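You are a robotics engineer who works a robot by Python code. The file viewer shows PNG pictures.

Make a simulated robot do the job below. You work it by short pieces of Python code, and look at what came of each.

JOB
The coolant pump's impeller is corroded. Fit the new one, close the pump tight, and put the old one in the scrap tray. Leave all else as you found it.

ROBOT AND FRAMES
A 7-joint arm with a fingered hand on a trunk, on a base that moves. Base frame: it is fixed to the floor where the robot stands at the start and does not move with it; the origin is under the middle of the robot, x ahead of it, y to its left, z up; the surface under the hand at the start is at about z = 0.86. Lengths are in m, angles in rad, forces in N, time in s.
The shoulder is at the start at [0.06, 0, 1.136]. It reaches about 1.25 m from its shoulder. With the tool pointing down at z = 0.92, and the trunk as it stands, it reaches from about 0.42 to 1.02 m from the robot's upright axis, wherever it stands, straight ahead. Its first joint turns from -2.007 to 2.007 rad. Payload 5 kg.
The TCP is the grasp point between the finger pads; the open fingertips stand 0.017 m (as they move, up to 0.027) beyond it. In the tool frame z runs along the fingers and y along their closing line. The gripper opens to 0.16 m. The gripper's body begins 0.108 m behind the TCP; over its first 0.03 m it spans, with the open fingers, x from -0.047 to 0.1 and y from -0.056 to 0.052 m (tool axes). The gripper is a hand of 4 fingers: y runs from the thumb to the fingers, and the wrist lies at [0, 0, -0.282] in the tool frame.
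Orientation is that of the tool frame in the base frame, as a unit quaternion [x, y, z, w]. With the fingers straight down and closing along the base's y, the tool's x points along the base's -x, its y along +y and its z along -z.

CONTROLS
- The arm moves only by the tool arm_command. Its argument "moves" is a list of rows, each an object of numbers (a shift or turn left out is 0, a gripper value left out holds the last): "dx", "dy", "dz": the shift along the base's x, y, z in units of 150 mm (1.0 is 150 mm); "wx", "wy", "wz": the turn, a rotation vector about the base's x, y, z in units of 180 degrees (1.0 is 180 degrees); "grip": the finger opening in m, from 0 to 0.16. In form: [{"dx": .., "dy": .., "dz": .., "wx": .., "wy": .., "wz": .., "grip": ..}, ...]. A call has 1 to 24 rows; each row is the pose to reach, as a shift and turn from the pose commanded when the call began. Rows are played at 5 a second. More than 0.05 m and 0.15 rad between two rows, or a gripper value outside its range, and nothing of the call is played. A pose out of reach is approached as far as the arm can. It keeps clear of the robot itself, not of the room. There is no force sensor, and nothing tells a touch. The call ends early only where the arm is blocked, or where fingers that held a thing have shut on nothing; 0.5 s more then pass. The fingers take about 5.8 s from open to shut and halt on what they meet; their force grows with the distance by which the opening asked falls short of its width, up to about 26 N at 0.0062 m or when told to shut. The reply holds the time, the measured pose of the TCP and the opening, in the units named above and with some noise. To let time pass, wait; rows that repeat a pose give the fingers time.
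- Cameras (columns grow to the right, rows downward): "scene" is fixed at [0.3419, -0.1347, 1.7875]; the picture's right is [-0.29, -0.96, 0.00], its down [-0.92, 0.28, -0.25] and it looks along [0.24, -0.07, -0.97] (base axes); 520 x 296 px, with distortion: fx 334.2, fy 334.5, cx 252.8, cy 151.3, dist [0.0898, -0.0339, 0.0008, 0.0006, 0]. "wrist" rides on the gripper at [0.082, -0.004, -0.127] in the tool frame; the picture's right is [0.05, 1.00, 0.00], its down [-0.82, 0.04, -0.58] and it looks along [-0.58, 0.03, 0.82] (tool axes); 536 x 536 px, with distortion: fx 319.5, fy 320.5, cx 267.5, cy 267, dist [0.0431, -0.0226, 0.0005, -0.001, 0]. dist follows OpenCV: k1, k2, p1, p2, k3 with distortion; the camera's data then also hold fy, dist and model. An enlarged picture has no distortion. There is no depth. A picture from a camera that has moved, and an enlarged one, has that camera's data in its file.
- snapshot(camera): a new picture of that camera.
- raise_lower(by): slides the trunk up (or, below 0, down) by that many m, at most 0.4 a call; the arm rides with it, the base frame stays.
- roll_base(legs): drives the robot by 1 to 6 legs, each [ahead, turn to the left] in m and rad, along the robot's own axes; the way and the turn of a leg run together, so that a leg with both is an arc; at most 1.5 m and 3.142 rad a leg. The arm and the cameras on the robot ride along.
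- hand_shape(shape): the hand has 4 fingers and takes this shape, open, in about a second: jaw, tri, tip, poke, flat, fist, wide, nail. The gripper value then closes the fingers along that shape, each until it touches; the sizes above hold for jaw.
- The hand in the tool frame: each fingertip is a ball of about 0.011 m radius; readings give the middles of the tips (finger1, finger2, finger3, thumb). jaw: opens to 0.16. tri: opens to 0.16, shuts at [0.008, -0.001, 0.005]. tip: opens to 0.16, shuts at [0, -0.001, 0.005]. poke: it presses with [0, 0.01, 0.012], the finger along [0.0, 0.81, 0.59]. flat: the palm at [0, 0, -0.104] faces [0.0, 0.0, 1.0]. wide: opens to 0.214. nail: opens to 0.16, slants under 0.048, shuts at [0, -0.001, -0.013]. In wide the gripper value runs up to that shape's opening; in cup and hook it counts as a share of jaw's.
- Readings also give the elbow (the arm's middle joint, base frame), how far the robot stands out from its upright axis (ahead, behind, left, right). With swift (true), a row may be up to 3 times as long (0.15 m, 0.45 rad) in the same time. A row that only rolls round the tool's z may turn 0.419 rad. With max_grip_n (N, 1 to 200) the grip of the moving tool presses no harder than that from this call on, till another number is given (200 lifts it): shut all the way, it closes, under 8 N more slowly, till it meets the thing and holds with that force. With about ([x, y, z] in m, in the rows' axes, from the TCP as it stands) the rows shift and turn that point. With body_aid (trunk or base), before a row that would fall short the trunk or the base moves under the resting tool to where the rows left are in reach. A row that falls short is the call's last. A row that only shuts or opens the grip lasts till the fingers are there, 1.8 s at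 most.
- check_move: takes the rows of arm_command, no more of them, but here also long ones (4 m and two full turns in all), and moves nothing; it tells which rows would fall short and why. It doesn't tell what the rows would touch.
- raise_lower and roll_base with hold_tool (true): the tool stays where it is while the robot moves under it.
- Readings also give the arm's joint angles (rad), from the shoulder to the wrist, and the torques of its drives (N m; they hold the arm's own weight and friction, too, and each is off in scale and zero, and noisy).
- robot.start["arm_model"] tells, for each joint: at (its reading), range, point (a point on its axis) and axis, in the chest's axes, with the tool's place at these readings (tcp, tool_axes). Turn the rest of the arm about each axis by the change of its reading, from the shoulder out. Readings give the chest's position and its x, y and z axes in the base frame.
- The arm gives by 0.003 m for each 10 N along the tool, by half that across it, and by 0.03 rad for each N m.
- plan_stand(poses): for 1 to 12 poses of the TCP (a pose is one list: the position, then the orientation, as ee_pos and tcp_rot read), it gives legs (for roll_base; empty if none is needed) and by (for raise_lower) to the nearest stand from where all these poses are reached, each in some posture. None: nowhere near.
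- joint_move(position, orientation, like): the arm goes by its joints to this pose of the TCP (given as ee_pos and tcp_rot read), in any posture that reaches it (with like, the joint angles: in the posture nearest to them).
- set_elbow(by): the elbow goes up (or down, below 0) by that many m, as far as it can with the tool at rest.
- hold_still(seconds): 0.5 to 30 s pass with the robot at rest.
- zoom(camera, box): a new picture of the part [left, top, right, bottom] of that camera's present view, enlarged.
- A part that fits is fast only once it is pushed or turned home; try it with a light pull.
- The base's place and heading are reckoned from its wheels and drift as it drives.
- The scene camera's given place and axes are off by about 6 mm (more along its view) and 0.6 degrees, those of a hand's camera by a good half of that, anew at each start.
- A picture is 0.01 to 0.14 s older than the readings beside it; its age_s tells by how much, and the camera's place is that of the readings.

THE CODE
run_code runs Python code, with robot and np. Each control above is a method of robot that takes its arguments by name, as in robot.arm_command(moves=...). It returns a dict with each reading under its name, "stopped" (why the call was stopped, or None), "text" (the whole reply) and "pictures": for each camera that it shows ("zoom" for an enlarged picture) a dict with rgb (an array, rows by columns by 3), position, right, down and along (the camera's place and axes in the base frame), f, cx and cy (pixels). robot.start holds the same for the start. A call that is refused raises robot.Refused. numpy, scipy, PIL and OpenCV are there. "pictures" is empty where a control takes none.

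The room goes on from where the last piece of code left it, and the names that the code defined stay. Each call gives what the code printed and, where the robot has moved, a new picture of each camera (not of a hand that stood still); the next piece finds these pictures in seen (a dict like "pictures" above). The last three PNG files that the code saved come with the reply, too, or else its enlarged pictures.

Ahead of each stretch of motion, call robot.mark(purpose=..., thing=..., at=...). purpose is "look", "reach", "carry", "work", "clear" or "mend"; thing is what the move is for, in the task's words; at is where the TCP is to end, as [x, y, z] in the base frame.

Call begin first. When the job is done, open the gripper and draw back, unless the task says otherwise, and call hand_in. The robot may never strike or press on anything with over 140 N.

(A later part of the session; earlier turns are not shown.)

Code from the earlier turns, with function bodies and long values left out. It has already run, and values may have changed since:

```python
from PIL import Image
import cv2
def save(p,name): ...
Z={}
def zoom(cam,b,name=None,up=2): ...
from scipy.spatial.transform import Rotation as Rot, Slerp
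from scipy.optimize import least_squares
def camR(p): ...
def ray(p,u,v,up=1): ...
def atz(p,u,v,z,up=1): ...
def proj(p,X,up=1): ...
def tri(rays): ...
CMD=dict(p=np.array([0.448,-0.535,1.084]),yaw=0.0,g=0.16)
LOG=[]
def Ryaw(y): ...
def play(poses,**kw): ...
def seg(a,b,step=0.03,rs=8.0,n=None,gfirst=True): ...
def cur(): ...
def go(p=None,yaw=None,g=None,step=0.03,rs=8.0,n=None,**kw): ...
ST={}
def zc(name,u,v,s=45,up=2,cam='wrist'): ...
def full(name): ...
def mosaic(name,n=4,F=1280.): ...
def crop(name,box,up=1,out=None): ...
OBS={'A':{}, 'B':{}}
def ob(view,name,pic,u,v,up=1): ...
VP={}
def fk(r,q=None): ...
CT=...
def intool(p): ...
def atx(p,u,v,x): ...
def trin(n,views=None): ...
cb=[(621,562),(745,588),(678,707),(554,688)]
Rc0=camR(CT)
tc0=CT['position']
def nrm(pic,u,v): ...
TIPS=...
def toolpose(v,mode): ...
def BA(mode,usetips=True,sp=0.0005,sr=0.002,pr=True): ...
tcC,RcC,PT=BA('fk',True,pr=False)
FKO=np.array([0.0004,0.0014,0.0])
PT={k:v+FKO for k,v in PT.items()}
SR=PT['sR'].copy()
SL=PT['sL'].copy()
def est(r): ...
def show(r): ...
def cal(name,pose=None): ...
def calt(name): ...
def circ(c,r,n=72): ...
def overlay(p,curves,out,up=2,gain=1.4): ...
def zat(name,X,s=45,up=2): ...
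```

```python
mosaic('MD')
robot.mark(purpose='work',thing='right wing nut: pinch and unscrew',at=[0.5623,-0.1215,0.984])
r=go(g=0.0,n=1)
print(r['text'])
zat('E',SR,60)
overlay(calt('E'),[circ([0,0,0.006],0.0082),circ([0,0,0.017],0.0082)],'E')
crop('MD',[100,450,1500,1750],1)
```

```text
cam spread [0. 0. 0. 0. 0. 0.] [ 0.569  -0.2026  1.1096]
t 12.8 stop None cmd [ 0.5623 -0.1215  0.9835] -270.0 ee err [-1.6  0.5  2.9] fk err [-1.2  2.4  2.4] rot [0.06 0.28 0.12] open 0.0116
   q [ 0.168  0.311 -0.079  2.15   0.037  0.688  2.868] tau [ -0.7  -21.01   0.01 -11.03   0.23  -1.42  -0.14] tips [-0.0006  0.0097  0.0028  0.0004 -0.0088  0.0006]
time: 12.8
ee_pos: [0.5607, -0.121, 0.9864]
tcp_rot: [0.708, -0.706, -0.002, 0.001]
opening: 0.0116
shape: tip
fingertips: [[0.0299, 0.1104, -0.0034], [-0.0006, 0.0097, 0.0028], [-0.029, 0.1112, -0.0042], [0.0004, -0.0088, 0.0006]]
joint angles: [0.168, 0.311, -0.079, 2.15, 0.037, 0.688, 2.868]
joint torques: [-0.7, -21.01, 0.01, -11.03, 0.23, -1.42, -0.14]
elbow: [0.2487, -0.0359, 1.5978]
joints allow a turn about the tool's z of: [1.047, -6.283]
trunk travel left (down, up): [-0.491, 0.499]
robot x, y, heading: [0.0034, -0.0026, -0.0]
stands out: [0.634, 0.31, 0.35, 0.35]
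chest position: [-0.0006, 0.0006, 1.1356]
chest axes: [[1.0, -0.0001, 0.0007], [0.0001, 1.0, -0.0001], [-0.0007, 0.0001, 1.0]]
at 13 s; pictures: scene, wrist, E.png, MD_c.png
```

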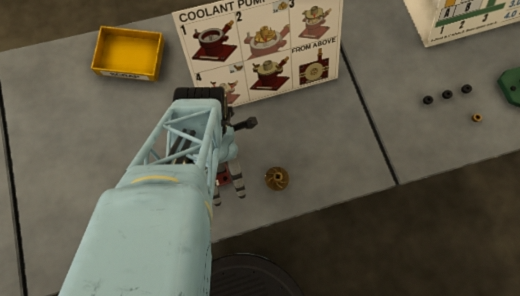

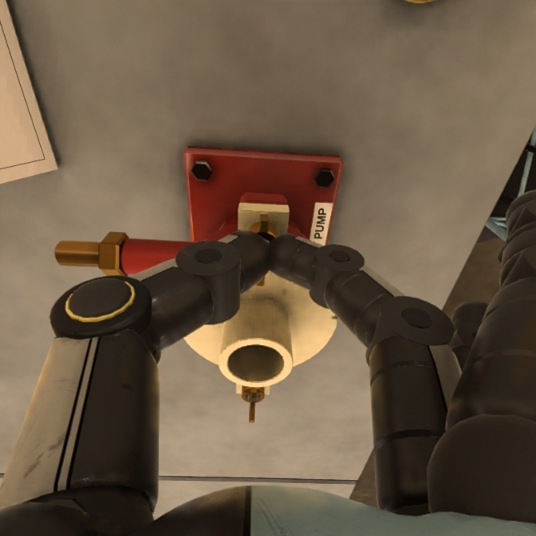

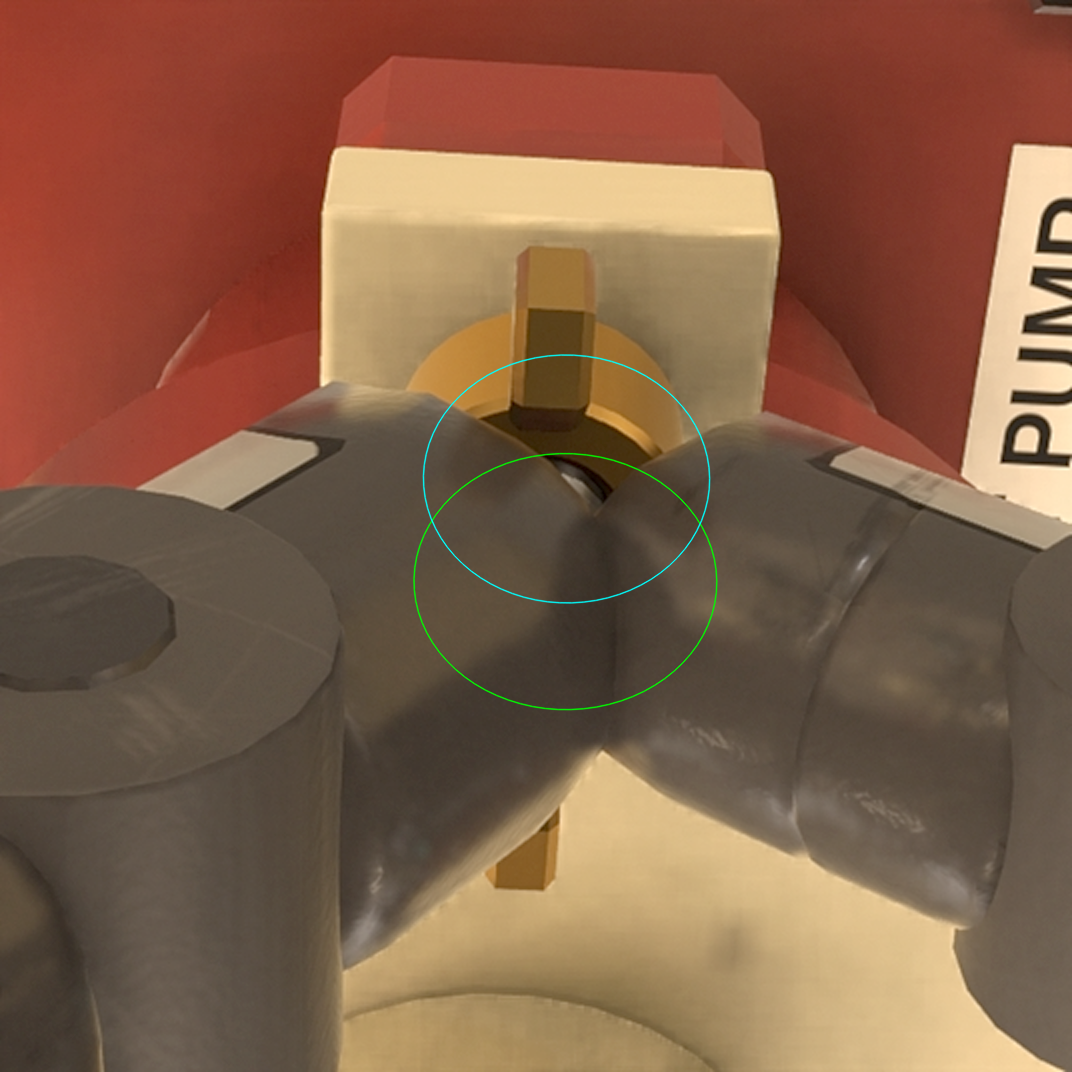

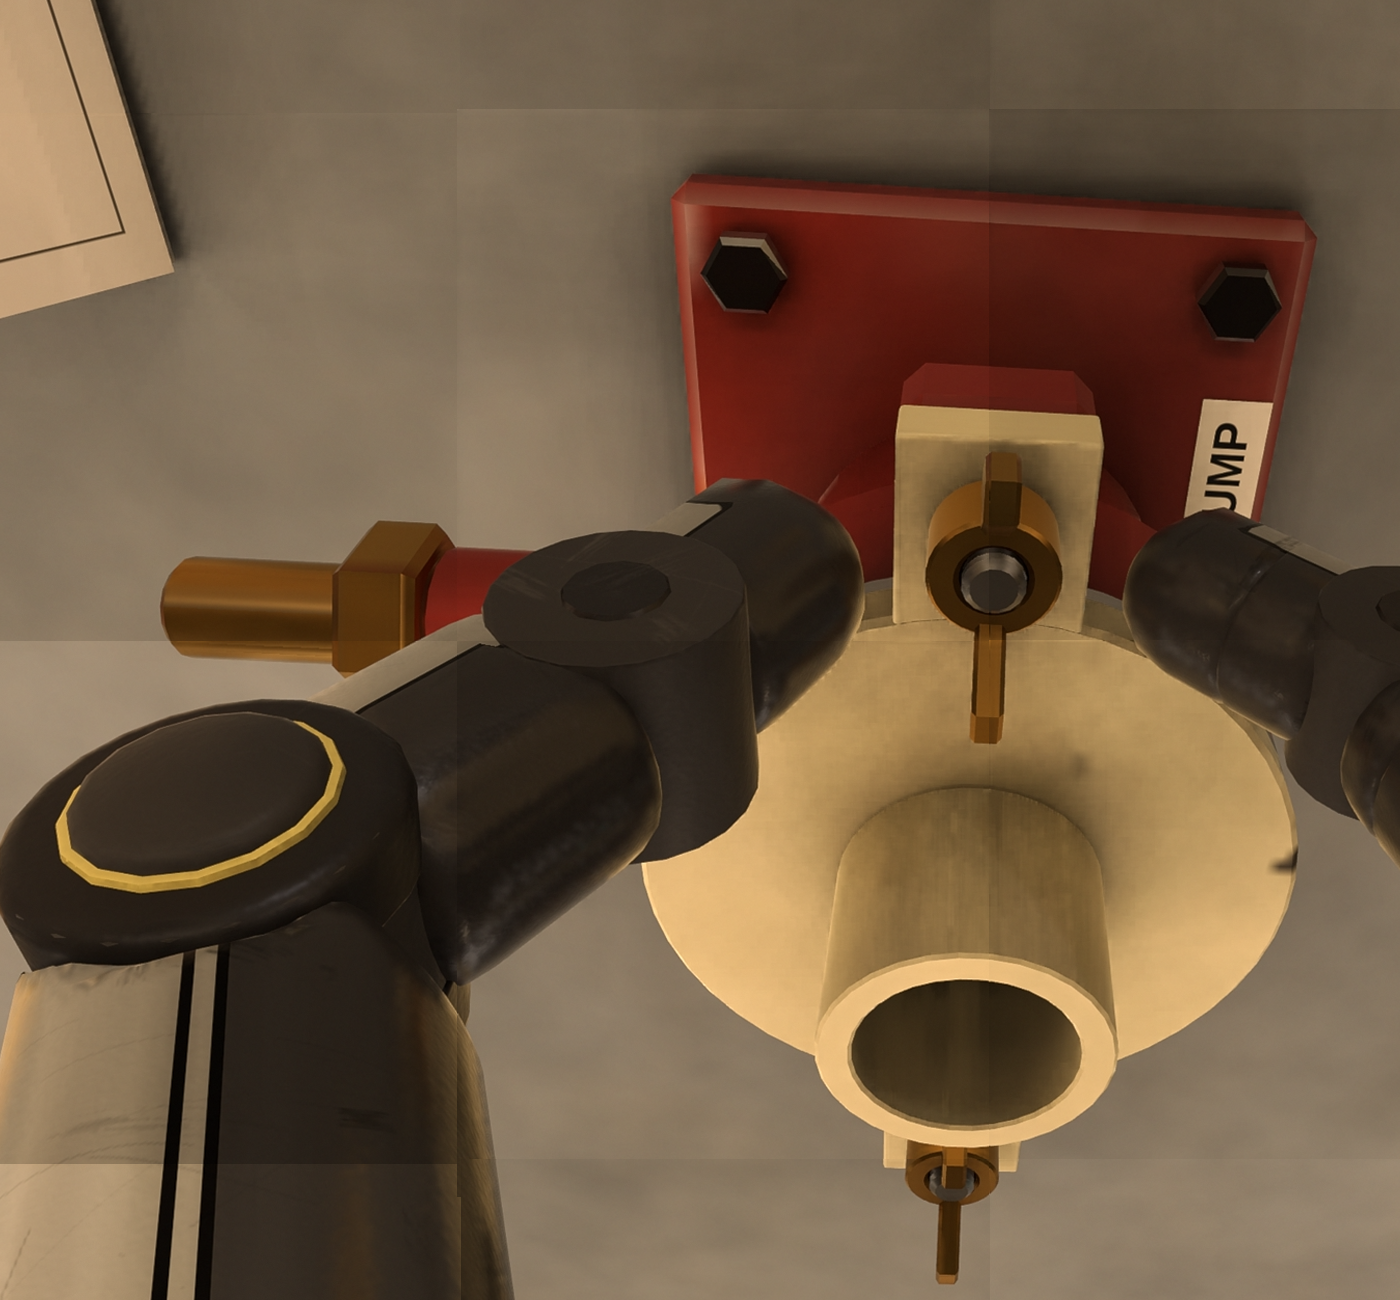

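```python
for n,uv in dict(sR=(994,590),sL=(951,1188),eR_far=(896,438),eR_near=(1103,447),jR_near=(1081,630),jR_far=(895,623),bRfar=(743,278),bRnear=(1240,309),eL_far=(884,1166),eL_near=(1016,1170),k1=(123,232),k0=(174,271)).items(): ob('D',n,'MD_c',*uv)
ob('C','lab1','MC_c',779,376);ob('C','lab2','MC_c',840,381);ob('D','lab1','MD_c',1203,399);ob('D','lab2','MD_c',1273,403)
for m in ('cam','ee','fk'):
    for u in (False,True): BA(m,u)
def sph(c,r,o):
    c=np.array(c,float); d=c-o; L=np.linalg.norm(d); d/=L; a=np.cross(d,[0,1,0.1]); a/=np.linalg.norm(a); b=np.cross(d,a)
    t=np.linspace(0,2*np.pi,73); return c-d*r*r/L+r*np.sqrt(1-r*r/L/L)*(np.outer(np.cos(t),a)+np.outer(np.sin(t),b))
Z['S']=robot.start['pictures']['wrist']; 
ft=[[0.03,0.091,0.006],[0,0.091,0.006],[-0.03,0.091,0.006],[0,-0.093,0.004]]
overlay(calt('S'),[sph(c,r_,tcC) for c,r_ in zip(ft,(.011,.011,.011,.013))],'S',2,2.0)
ft=LOG[-1][1]['fingertips']
overlay(calt('E'),[sph(ft[1],.011,tcC),sph(ft[3],.013,tcC)],'E',2,2.0)
ft=LOG[-2][1]['fingertips']
overlay(calt('MD_c'),[sph(ft[1],.011,tcC),sph(ft[3],.013,tcC)],'D',1,2.0)
```

```text
cam False cost 31.5 dof 55 cam [2.0567 1.1247 0.0094] [ 0.0118 -0.0483  0.0148] sd [0.91   0.6385 2.9985]
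  pose corr [array([ 0.2 , -0.58, -0.59, -0.01,  0.  , -0.02]), array([ 0.35,  0.99,  0.6 ,  0.  , -0.  , -0.07]), array([-0.67, -0.  ,  0.07, -0.02, -0.  ,  0.01]), array([ 0.11, -0.4 , -0.09,  0.03, -0.01,  0.08])]
   {'sR': array([ 0.5636, -0.1212,  0.9786]), 'sL': array([0.5643, 0.0059, 0.9786]), 'eR_far': array([ 0.5762, -0.1347,  0.966 ]), 'k0': array([ 0.7189, -0.1145,  0.8693])} imp [ 0.4776 -0.2601  0.8983] sd sR [0.3657 0.3788 3.5724]
cam True cost 34.0 dof 63 cam [1.7125 0.9502 1.7864] [ 0.0172 -0.0337 -0.0253] sd [0.647  0.5228 0.9705]
  pose corr [array([ 0.37, -0.55, -0.68, -0.01, -0.01, -0.03]), array([ 0.38,  0.92,  0.56, -0.  , -0.  , -0.07]), array([-0.77,  0.01,  0.1 , -0.02,  0.  ,  0.02]), array([ 0.01, -0.38,  0.02,  0.04, -0.01,  0.08])]
   {'sR': array([ 0.5636, -0.1211,  0.9772]), 'sL': array([0.5643, 0.0057, 0.9773]), 'eR_far': array([ 0.5763, -0.1346,  0.9647]), 'k0': array([ 0.7186, -0.1143,  0.8683])} imp [ 0.4779 -0.2598  0.8971] sd sR [0.3288 0.3568 0.9961]
ee False cost 24.5 dof 55 cam [2.2593 0.591  0.0016] [-0.0353  0.1677 -0.0025] sd [0.9155 0.6398 2.9987]
  pose corr [array([ 0.19,  0.15, -0.37,  0.04,  0.  , -0.06]), array([-0.35,  0.  ,  0.59, -0.04,  0.04, -0.02]), array([-0.15, -0.25, -0.25, -0.09, -0.04,  0.03]), array([0.31, 0.1 , 0.03, 0.08, 0.02, 0.06])]
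   {'sR': array([ 0.5625, -0.1216,  0.977 ]), 'sL': array([0.5633, 0.0057, 0.977 ]), 'eR_far': array([ 0.5753, -0.1352,  0.9642]), 'k0': array([ 0.7188, -0.1152,  0.8668])} imp [ 0.4762 -0.2616  0.8956] sd sR [0.3665 0.3786 3.5882]
ee True cost 27.4 dof 63 cam [1.4967 0.7165 1.2688] [-0.0075  0.1476 -0.0484] sd [0.6476 0.5224 0.9757]
  pose corr [array([ 0.21,  0.26, -0.52,  0.06,  0.  , -0.06]), array([-0.31, -0.03,  0.53, -0.06,  0.05, -0.03]), array([-0.18, -0.33, -0.29, -0.09, -0.04,  0.03]), array([0.28, 0.09, 0.27, 0.09, 0.01, 0.06])]
   {'sR': array([ 0.5624, -0.1216,  0.9772]), 'sL': array([0.5631, 0.0047, 0.9772]), 'eR_far': array([ 0.5751, -0.1351,  0.9646]), 'k0': array([ 0.7174, -0.115 ,  0.8681])} imp [ 0.4769 -0.2604  0.8966] sd sR [0.3285 0.3558 1.0003]
fk False cost 23.3 dof 55 cam [ 2.7833  0.344  -0.085 ] [-0.0885  0.0794 -0.0167] sd [0.9162 0.6423 2.9988]
  pose corr [array([-0.11,  0.14,  0.18, -0.  ,  0.04, -0.09]), array([ 0.08, -0.26, -0.17, -0.05, -0.02, -0.02]), array([-0.32,  0.06, -0.3 , -0.07,  0.03, -0.01]), array([ 0.35,  0.05,  0.28,  0.08, -0.02,  0.11])]
   {'sR': array([ 0.5621, -0.1229,  0.976 ]), 'sL': array([0.5629, 0.005 , 0.976 ]), 'eR_far': array([ 0.5749, -0.1366,  0.963 ]), 'k0': array([ 0.719 , -0.1164,  0.8655])} imp [ 0.475  -0.264   0.8936] sd sR [0.3673 0.3795 3.5856]
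fk True cost 26.9 dof 63 cam [1.8514 0.5493 1.2285] [-0.053   0.0504 -0.0672] sd [0.6489 0.524  0.9761]
  pose corr [array([-0.12,  0.28,  0.  ,  0.02,  0.04, -0.08]), array([ 0.12, -0.28, -0.23, -0.07, -0.01, -0.03]), array([-0.34, -0.04, -0.35, -0.06,  0.02, -0.  ]), array([ 0.34,  0.04,  0.58,  0.09, -0.03,  0.11])]
   {'sR': array([ 0.5619, -0.1229,  0.9765]), 'sL': array([0.5626, 0.0038, 0.9766]), 'eR_far': array([ 0.5746, -0.1364,  0.9638]), 'k0': array([ 0.7172, -0.1162,  0.8673])} imp [ 0.4759 -0.2626  0.8952] sd sR [0.3288 0.3565 0.999 ]
at 13 s; pictures: S.png, E.png, D.png
```

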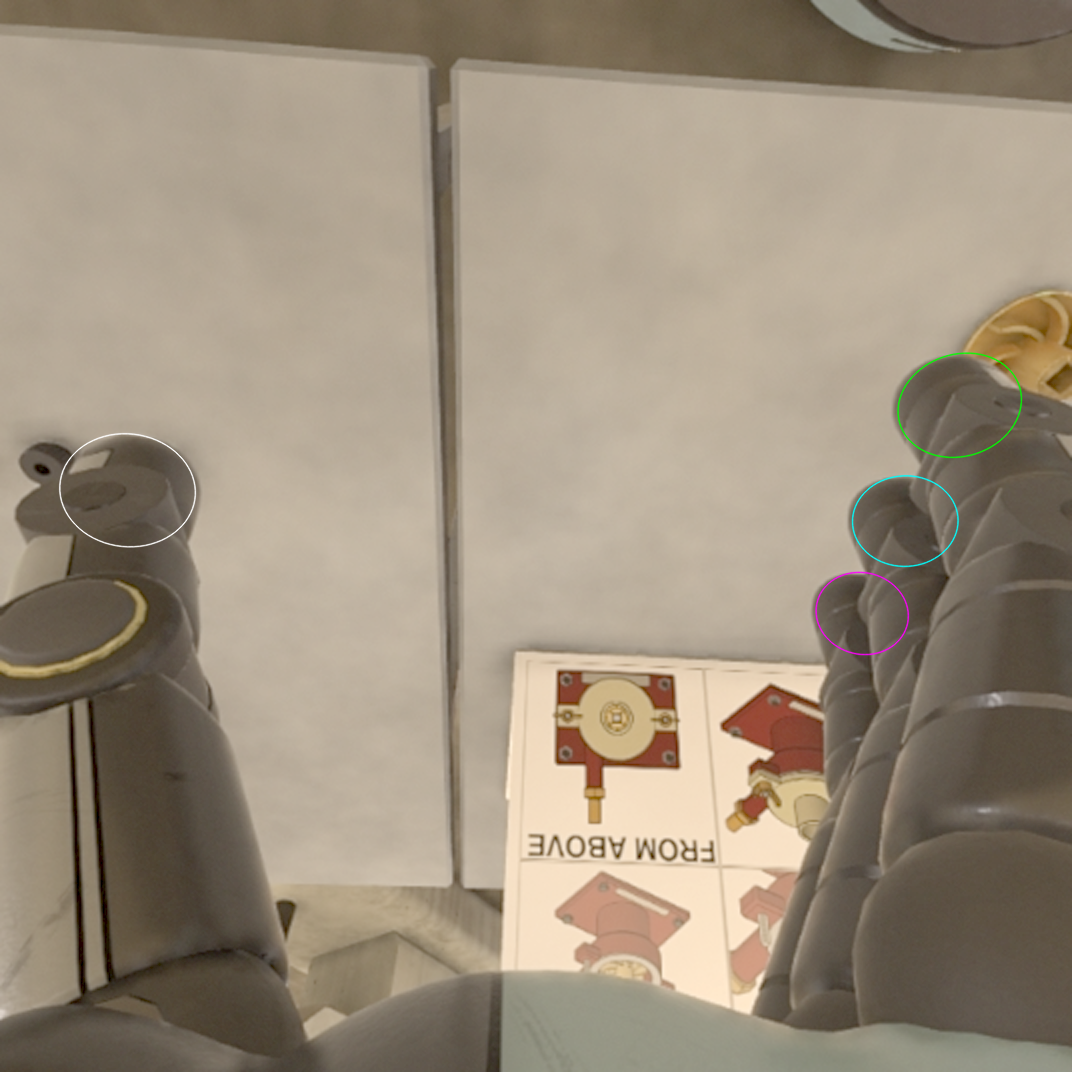

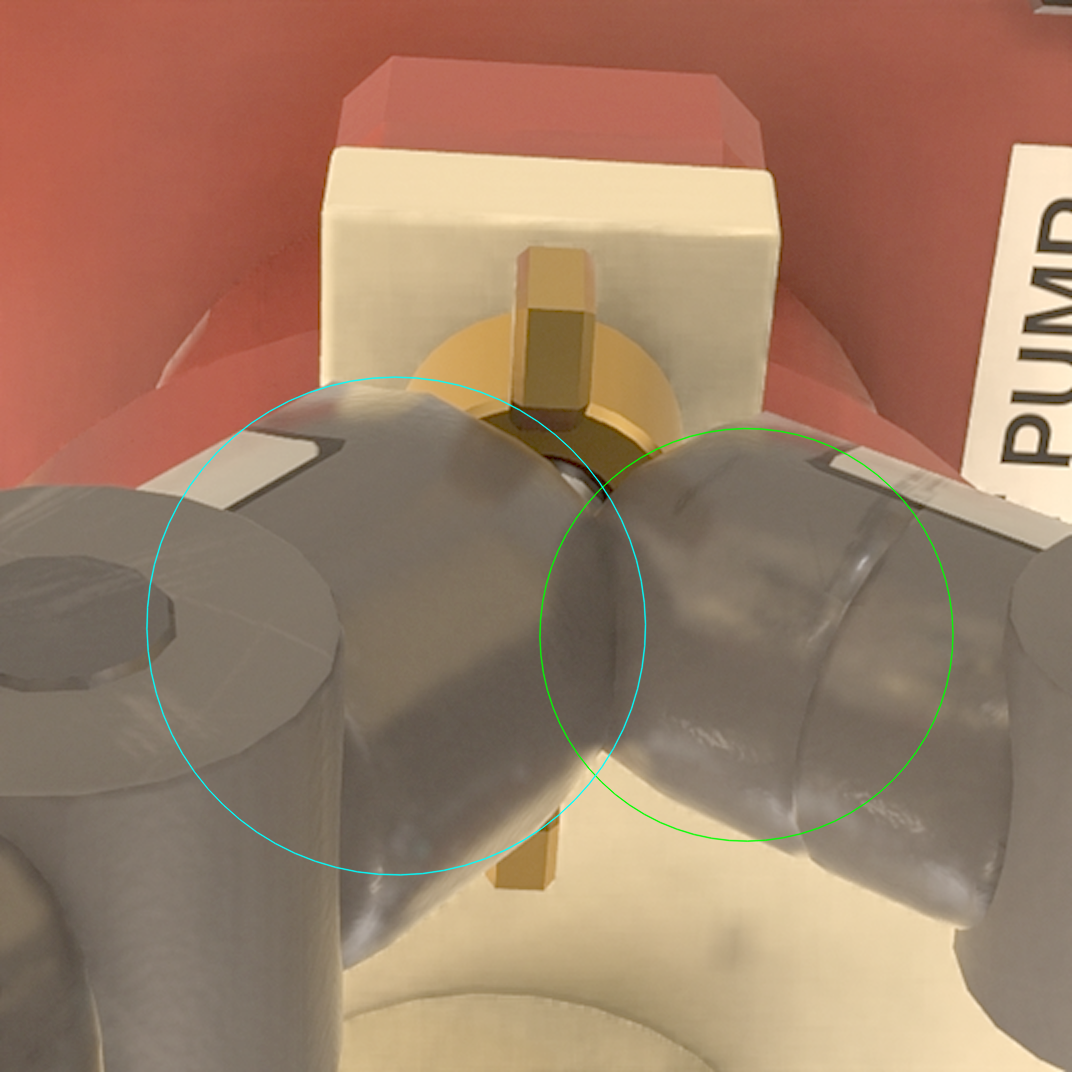

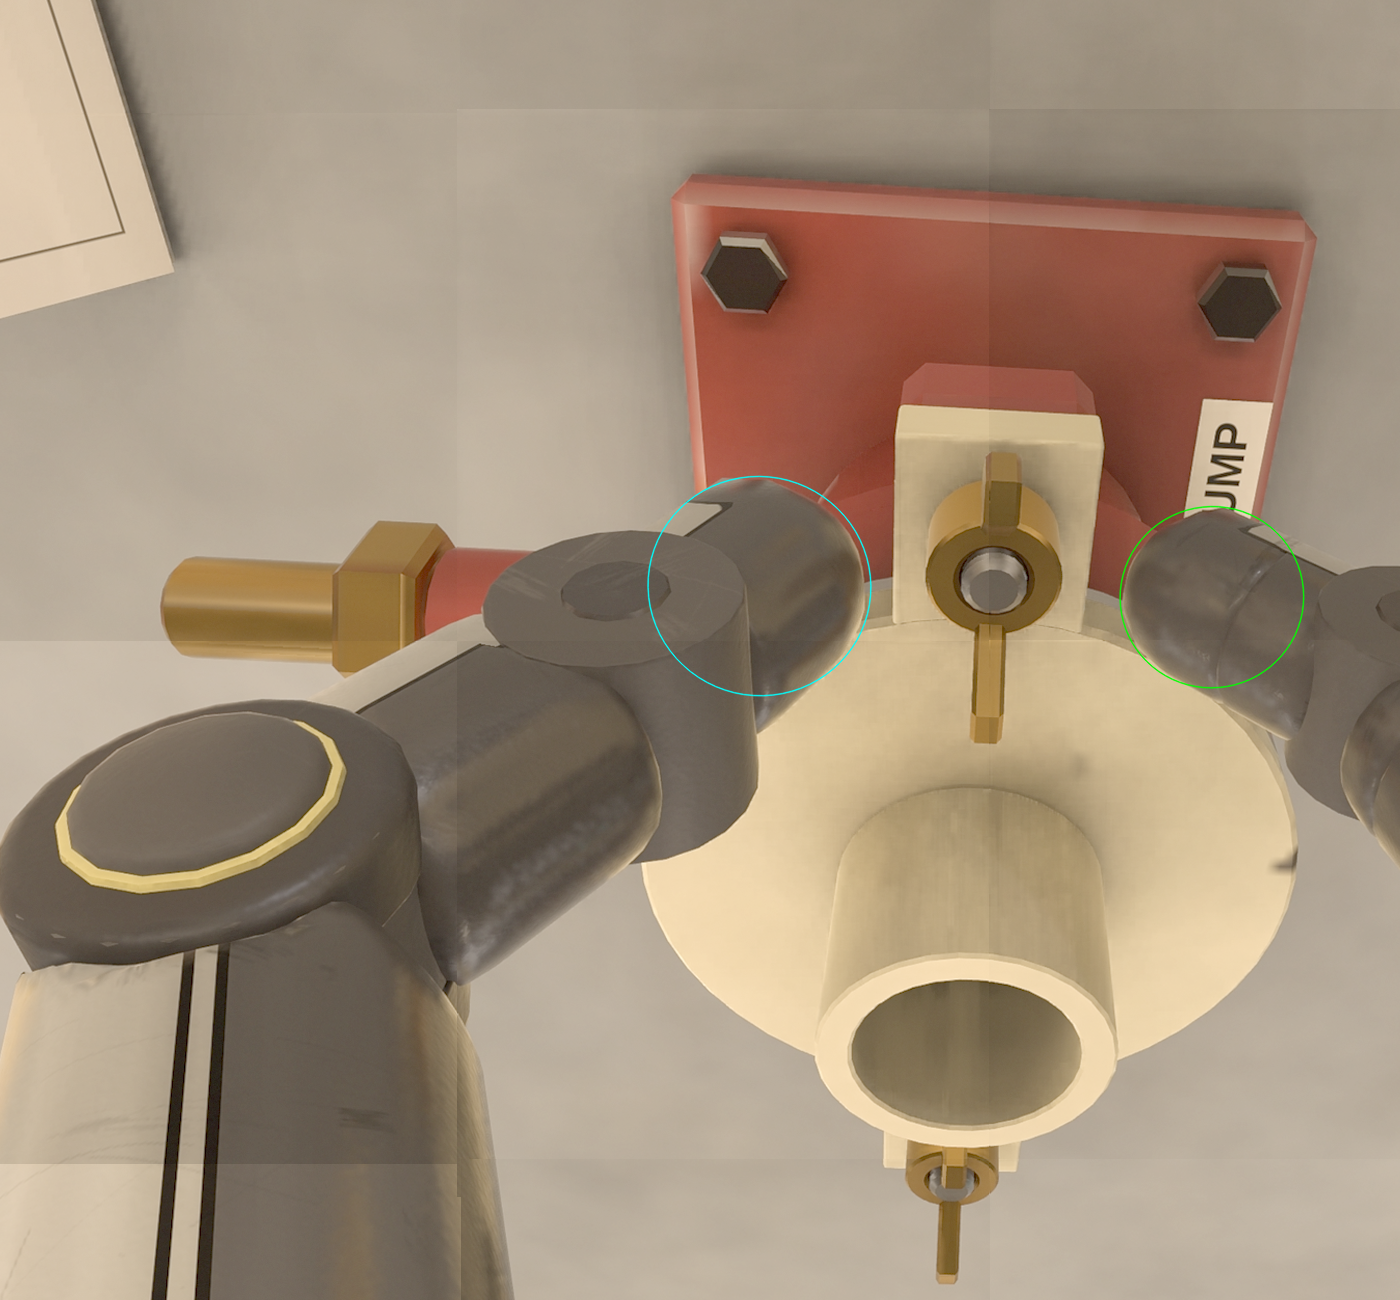

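```python
for n,a,d in [('w1',(398,405),(533,803)),('w2',(346,331),(531,862)),('w3',(663,756),(563,391)),('w4',(707,812),(568,281)),('w0',(462,439),(541,599)),('hub',(531,523),(549,500))]:
    ob('A',n,'A_r',*a,2); ob('D',n,'D',*d,2)
a=BA('fk',True,pr=False); b=BA('ee',True,pr=False)
tcC=(a[0]+b[0])/2; RcC=Rot.from_matrix([a[1],b[1]]).mean().as_matrix(); PT={k:(a[2][k]+FKO+b[2][k])/2 for k in a[2]}
SR=PT['sR'].copy(); SL=PT['sL'].copy()
for k in PT: print(k,PT[k],(PT[k]-SR)*1e3)
def plane_x(p,u,v,x,up):
    o,d=ray(p,u,v,up); return o+d*(x-o[0])/d[0]
crop('MB',[1020,730,1290,910],4,'MB_n')
zoom('scene',[222,58,250,76],'c4n')
```

```text
bRfar [ 0.6078 -0.1237  0.8794] [ 45.4073  -2.204  -97.4741]
bRnear [ 0.5179 -0.1246  0.8839] [-44.4795  -3.0565 -92.98  ]
eL_far [0.5757 0.0181 0.9647] [ 13.3587 139.6235 -12.1721]
eL_near [0.5503 0.02   0.9633] [-12.0129 141.5659 -13.5289]
eR_far [ 0.575  -0.1351  0.9642] [ 12.6644 -13.5426 -12.6596]
eR_near [ 0.5496 -0.1352  0.9641] [-12.7531 -13.6423 -12.7277]
hub [ 0.5623 -0.1215  0.9747] [-0.0327  0.0375 -2.1636]
i1 [ 0.4742 -0.2519  0.8965] [ -88.1621 -130.4161  -80.3674]
i2 [ 0.4852 -0.2583  0.8958] [ -77.1863 -136.7343  -81.1067]
i3 [ 0.4794 -0.2691  0.8963] [ -82.9236 -147.5543  -80.586 ]
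i4 [ 0.4679 -0.2638  0.8954] [ -94.4969 -142.2629  -81.5018]
jL_far [ 0.5756 -0.0094  0.965 ] [ 13.2902 112.1366 -11.8399]
jR_far [ 0.575  -0.1072  0.9641] [ 12.6641  14.2789 -12.7496]
jR_near [ 0.5497 -0.1071  0.9639] [-12.6633  14.4002 -12.9802]
k0 [ 0.7175 -0.1149  0.8677] [ 155.1303    6.5932 -109.2116]
k1 [ 0.7208 -0.1239  0.8733] [ 158.4448   -2.4004 -103.5487]
lab1 [ 0.5192 -0.1009  0.8703] [ -43.1566   20.6356 -106.6081]
lab2 [ 0.5057 -0.1017  0.8724] [ -56.641    19.808  -104.4538]
sL [0.563  0.005  0.9769] [  0.6684 126.4953   0.0169]
sR [ 0.5624 -0.1215  0.9769] [0. 0. 0.]
w0 [ 0.5623 -0.1148  0.9746] [-0.0577  6.6895 -2.2252]
w1 [ 0.5624 -0.1081  0.9846] [ 0.0863 13.4211  7.7358]
w2 [ 0.5624 -0.1032  0.9837] [ 0.002  18.3436  6.8002]
w3 [ 0.5623 -0.1345  0.9854] [ -0.0135 -13.0045   8.49  ]
w4 [ 0.5623 -0.1398  0.9839] [ -0.0473 -18.268    6.9921]
at 13 s; pictures: MB_n.png, c4n.png
```

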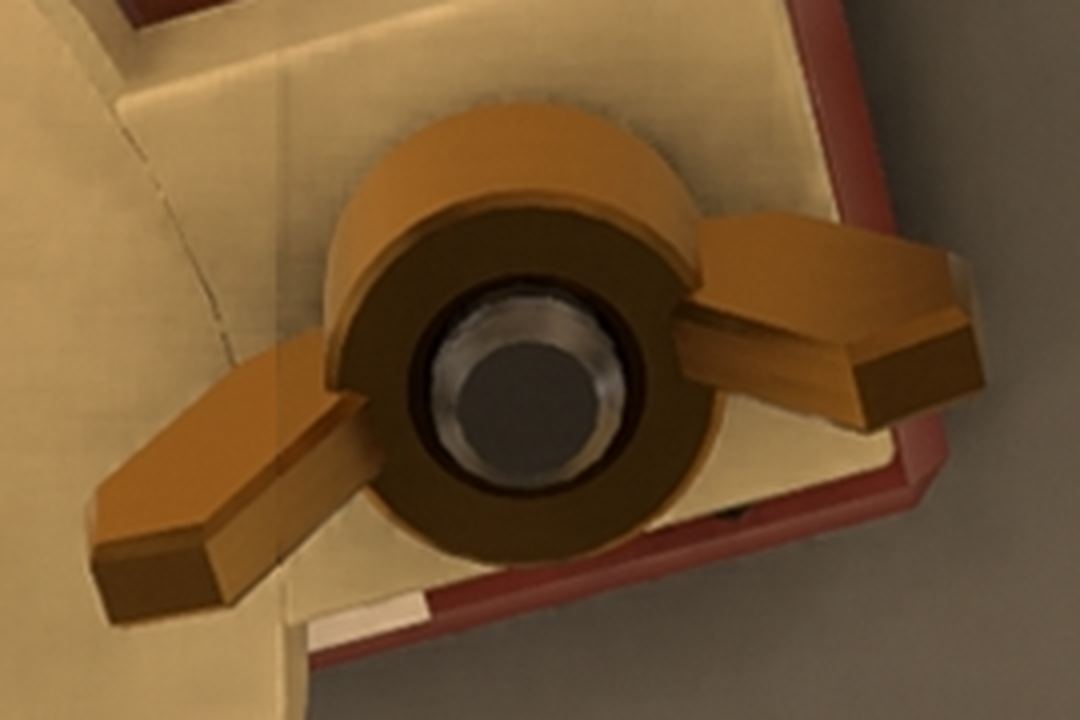

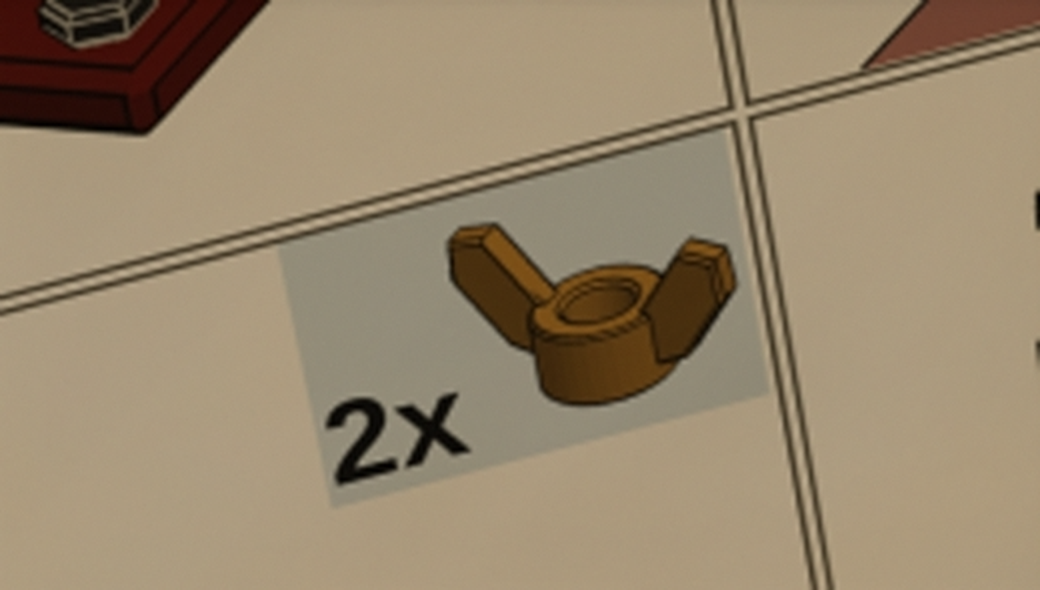

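```python
ZC=0.9641
def nut_curves(c,ang,R=None):
    """c: centre of nut base, ang: wing direction in degrees"""
    R=Rot.from_euler('z',ang,degrees=True) if R is None else R
    w=np.array([(6.7,0,10.5),(13.2,0,20.8),(18.3,0,19.6),(19.5,0,14),(11.5,0,3),(8.2,0,2)])*1e-3
    return [c+R.apply(k) for k in (circ([0,0,0],0.0082),circ([0,0,0.0105],0.0082),w,w*[-1,1,1],circ([0,0,0.0105],0.0047))]
robot.mark(purpose='mend',thing='right wing nut: fingertips back beside the hub',at=[0.5622,-0.1216,0.9828])
r=go([0.5622,-0.1216,0.9828],g=0.019,n=4)
zat('F',SR,60); overlay(cal('F'),nut_curves(np.r_[SR[:2],ZC],90),'F')
```

```text
t 14.5 stop None cmd [ 0.5622 -0.1216  0.9828] -270.0 ee err [ 1.8  0.4 -0.8] fk err [ 1.2  1.3 -1.6] rot [0.04 0.25 0.11] open 0.0189
   q [ 0.168  0.319 -0.079  2.149  0.038  0.679  2.868] tau [  0.42 -24.83  -1.66 -10.27  -0.01   0.31  -0.02] tips [-0.0005  0.0201  0.007   0.0003 -0.0216  0.0041]
at 15 s; pictures: scene, wrist, F.png
```

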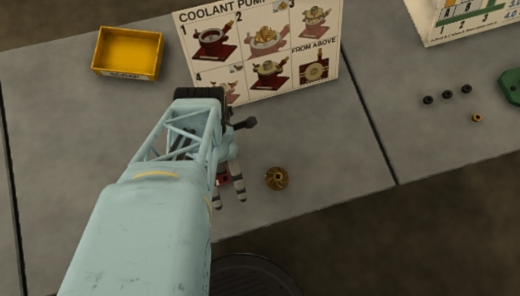

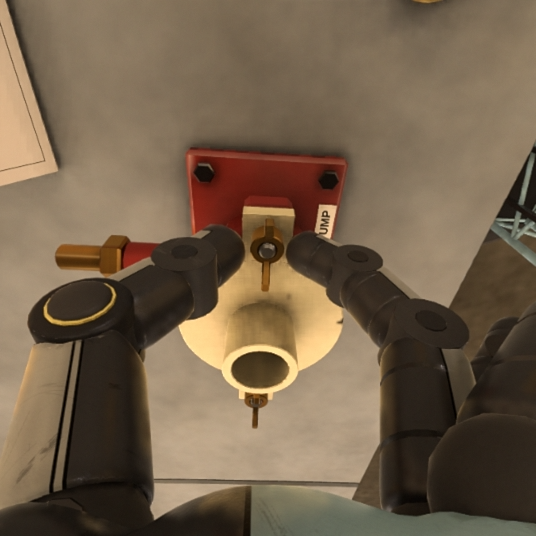

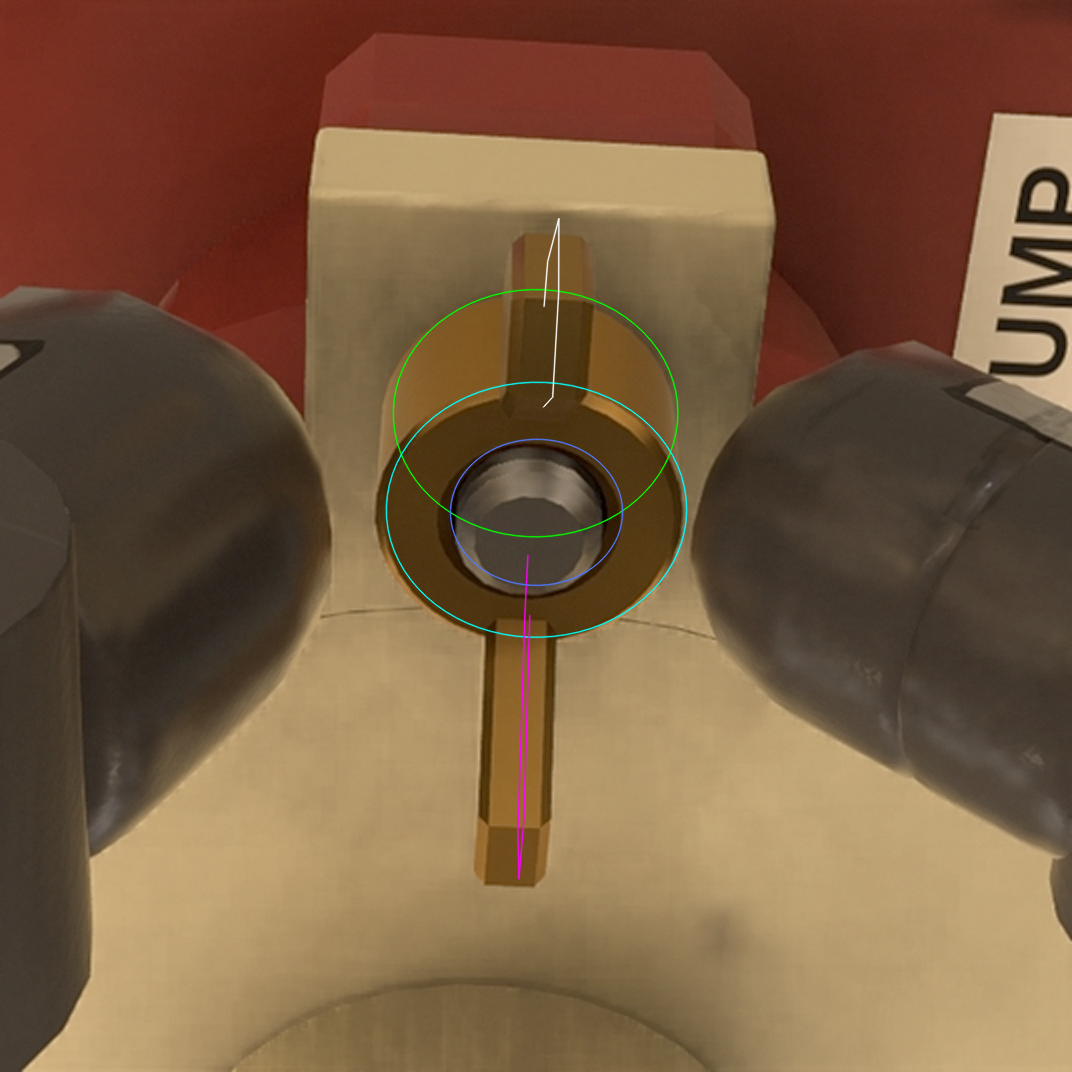

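```python
robot.mark(purpose='work',thing='right wing nut: unscrew',at=[0.5622,-0.1216,0.9828])
r=go(yaw=-185,g=0.0155,rs=11)
zat('F',SR,60); overlay(cal('F'),nut_curves(np.r_[SR[:2],ZC],90),'F')
```

```text
t 16.6 stop None cmd [ 0.5622 -0.1216  0.9828] -185.0 ee err [ 2.2 -1.1  1.6] fk err [1.9 1.2 1.5] rot [0.27 0.08 0.28] open 0.0154
   q [ 0.436  0.321  0.227  2.147 -0.108  0.686  1.517] tau [ -0.21 -22.97   1.68  -9.4    0.29   0.58  -0.25] tips [ 0.0001  0.0183  0.0061 -0.0004 -0.0189  0.0043]
at 17 s; pictures: scene, wrist, F.png
```

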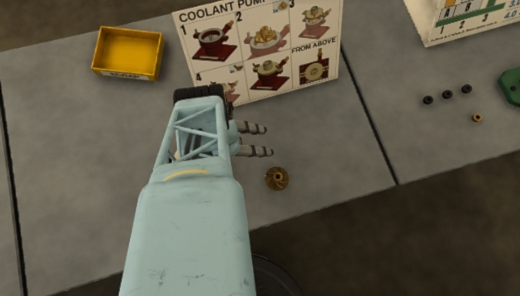

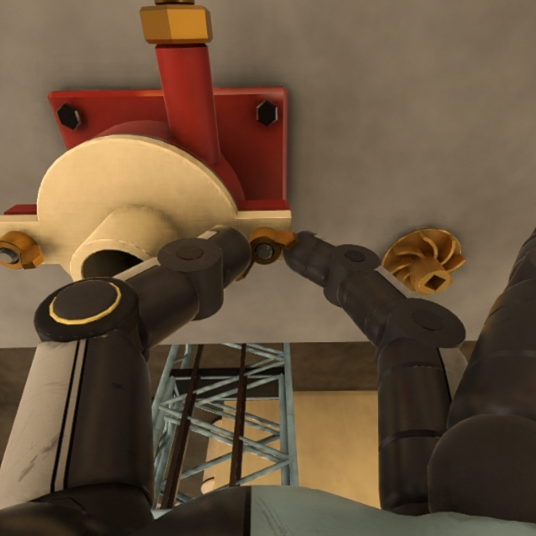

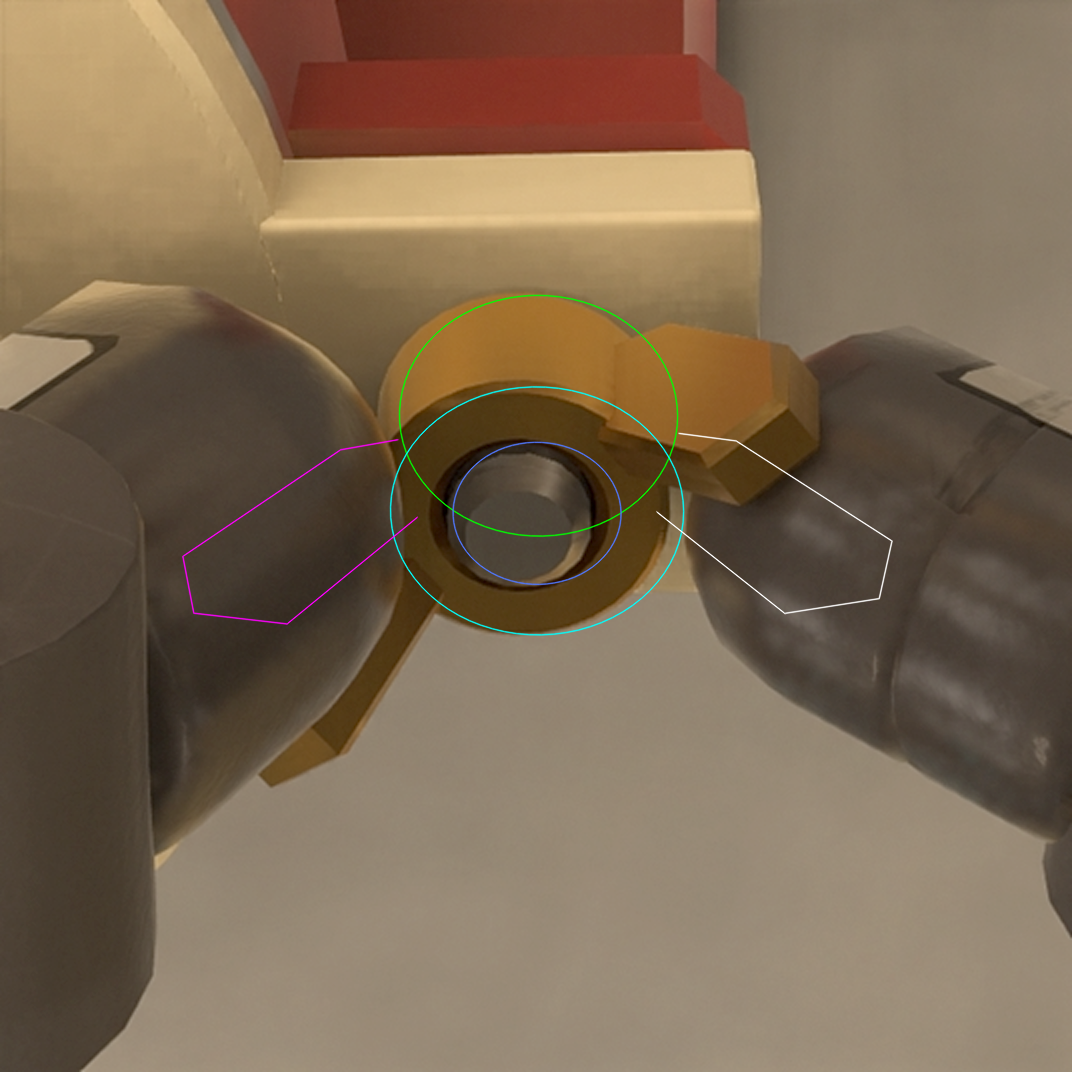

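```python
r=go(yaw=-45,rs=16)
zat('F',SR,60); overlay(cal('F'),nut_curves(np.r_[SR[:2],ZC],90)+[circ(SR,0.003),np.array([PT[k] for k in ('jR_far','eR_far','eR_near','jR_near')])],'F')
```

```text
t 18.9 stop None cmd [ 0.5622 -0.1216  0.9828] -45.0 ee err [0.1 0.  0.5] fk err [0.3 1.2 0.8] rot [-0.   -0.22  0.34] open 0.0155
   q [ 0.895  0.408  0.773  2.154 -0.428  0.731 -0.628] tau [ -0.58 -22.48   4.36 -10.77   0.23   0.12  -0.13] tips [ 0.0001  0.0183  0.0061  0.0004 -0.0214  0.0041]
at 19 s; pictures: scene, wrist, F.png
```

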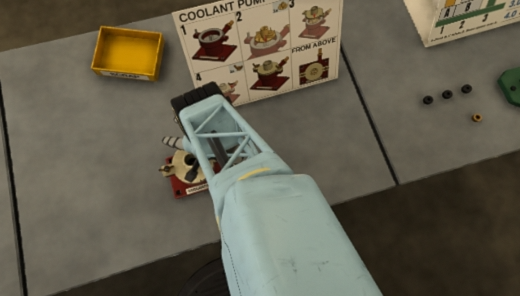

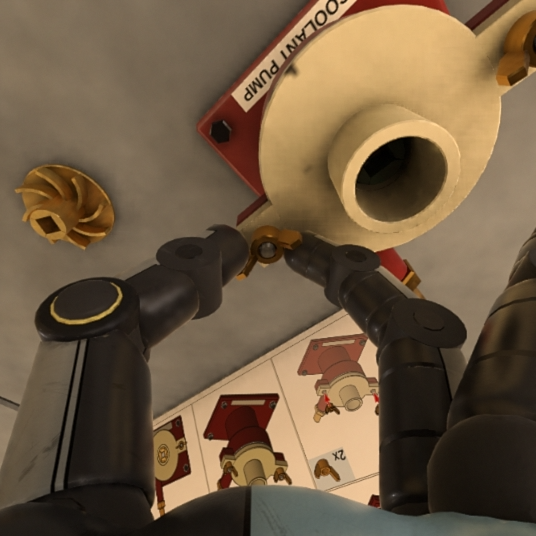

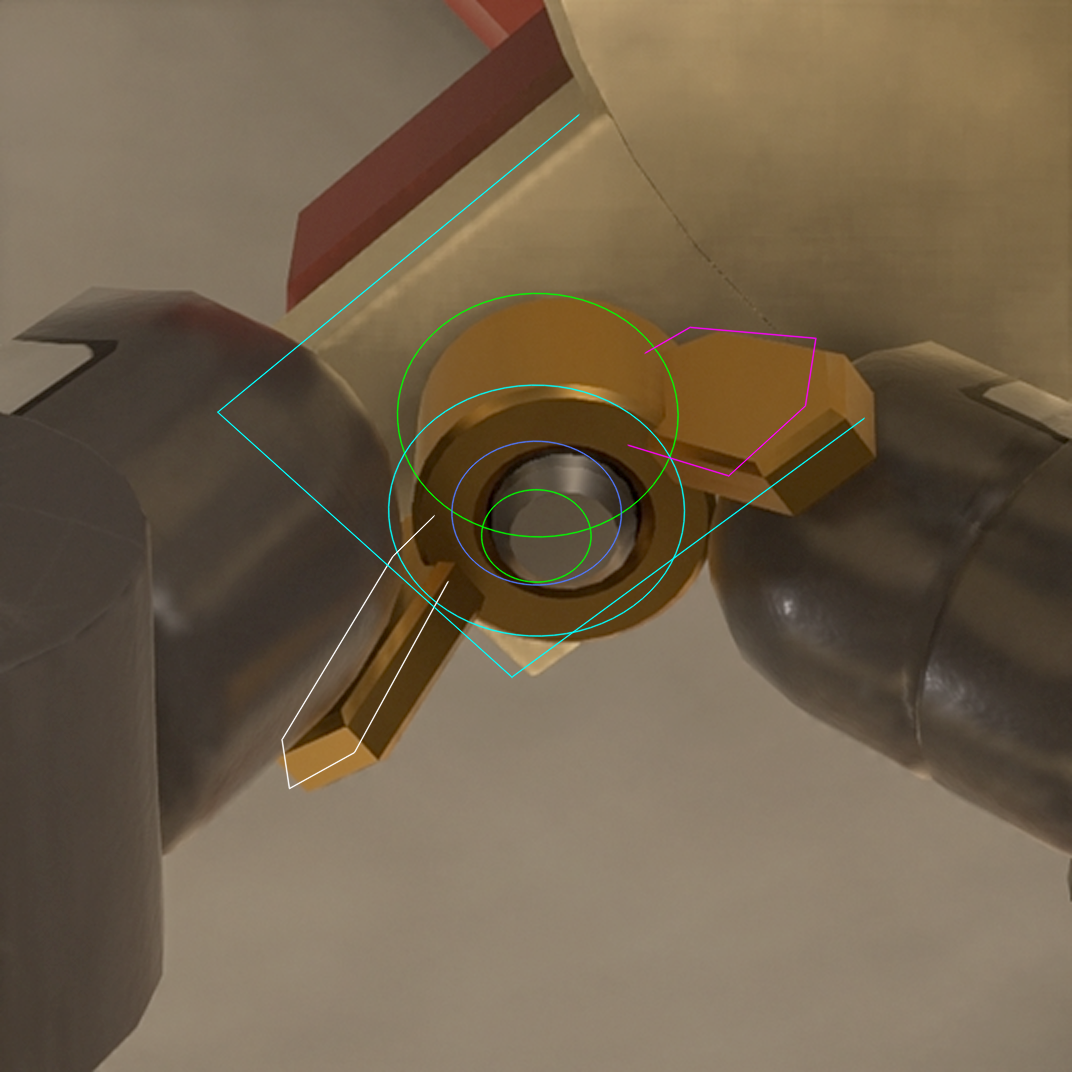

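```python
mosaic('MG')
r=go(yaw=90,rs=20)
zat('F',SR,45); overlay(cal('F'),[circ(SR,0.003)],'F')
print(r['text'])
```

```text
cam spread [0. 0. 0. 0. 0. 0.] [ 0.5033 -0.0664  1.1102]
t 20.7 stop None cmd [ 0.5622 -0.1216  0.9828] 90.0 ee err [0.5 0.1 1.1] fk err [0.5 1.2 0.1] rot [0.25 0.04 0.15] open 0.0151
   q [ 1.248  0.747  1.314  2.15  -0.895  0.991 -2.564] tau [ -1.6  -23.5   11.32  -7.96   0.62   0.35  -0.15] tips [ 0.0001  0.0183  0.0061 -0.0001 -0.02    0.0042]
time: 20.7
ee_pos: [0.5627, -0.1215, 0.9839]
tcp_rot: [0.708, -0.706, -0.001, -0.001]
opening: 0.0151
shape: tip
fingertips: [[0.0292, 0.1218, -0.0124], [0.0001, 0.0183, 0.0061], [-0.03, 0.1252, -0.0154], [-0.0001, -0.02, 0.0042]]
joint angles: [1.248, 0.747, 1.314, 2.15, -0.895, 0.991, -2.564]
joint torques: [-1.6, -23.5, 11.32, -7.96, 0.62, 0.35, -0.15]
elbow: [0.2106, -0.3141, 1.4925]
joints allow a turn about the tool's z of: [6.283, -0.698]
trunk travel left (down, up): [-0.491, 0.499]
robot x, y, heading: [0.0035, -0.0026, -0.0]
stands out: [0.639, 0.31, 0.35, 0.41]
chest position: [-0.0001, -0.0002, 1.1349]
chest axes: [[1.0, 0.0001, -0.0001], [-0.0001, 1.0, 0.0], [0.0001, 0.0, 1.0]]
at 21 s; pictures: scene, wrist, F.png
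```

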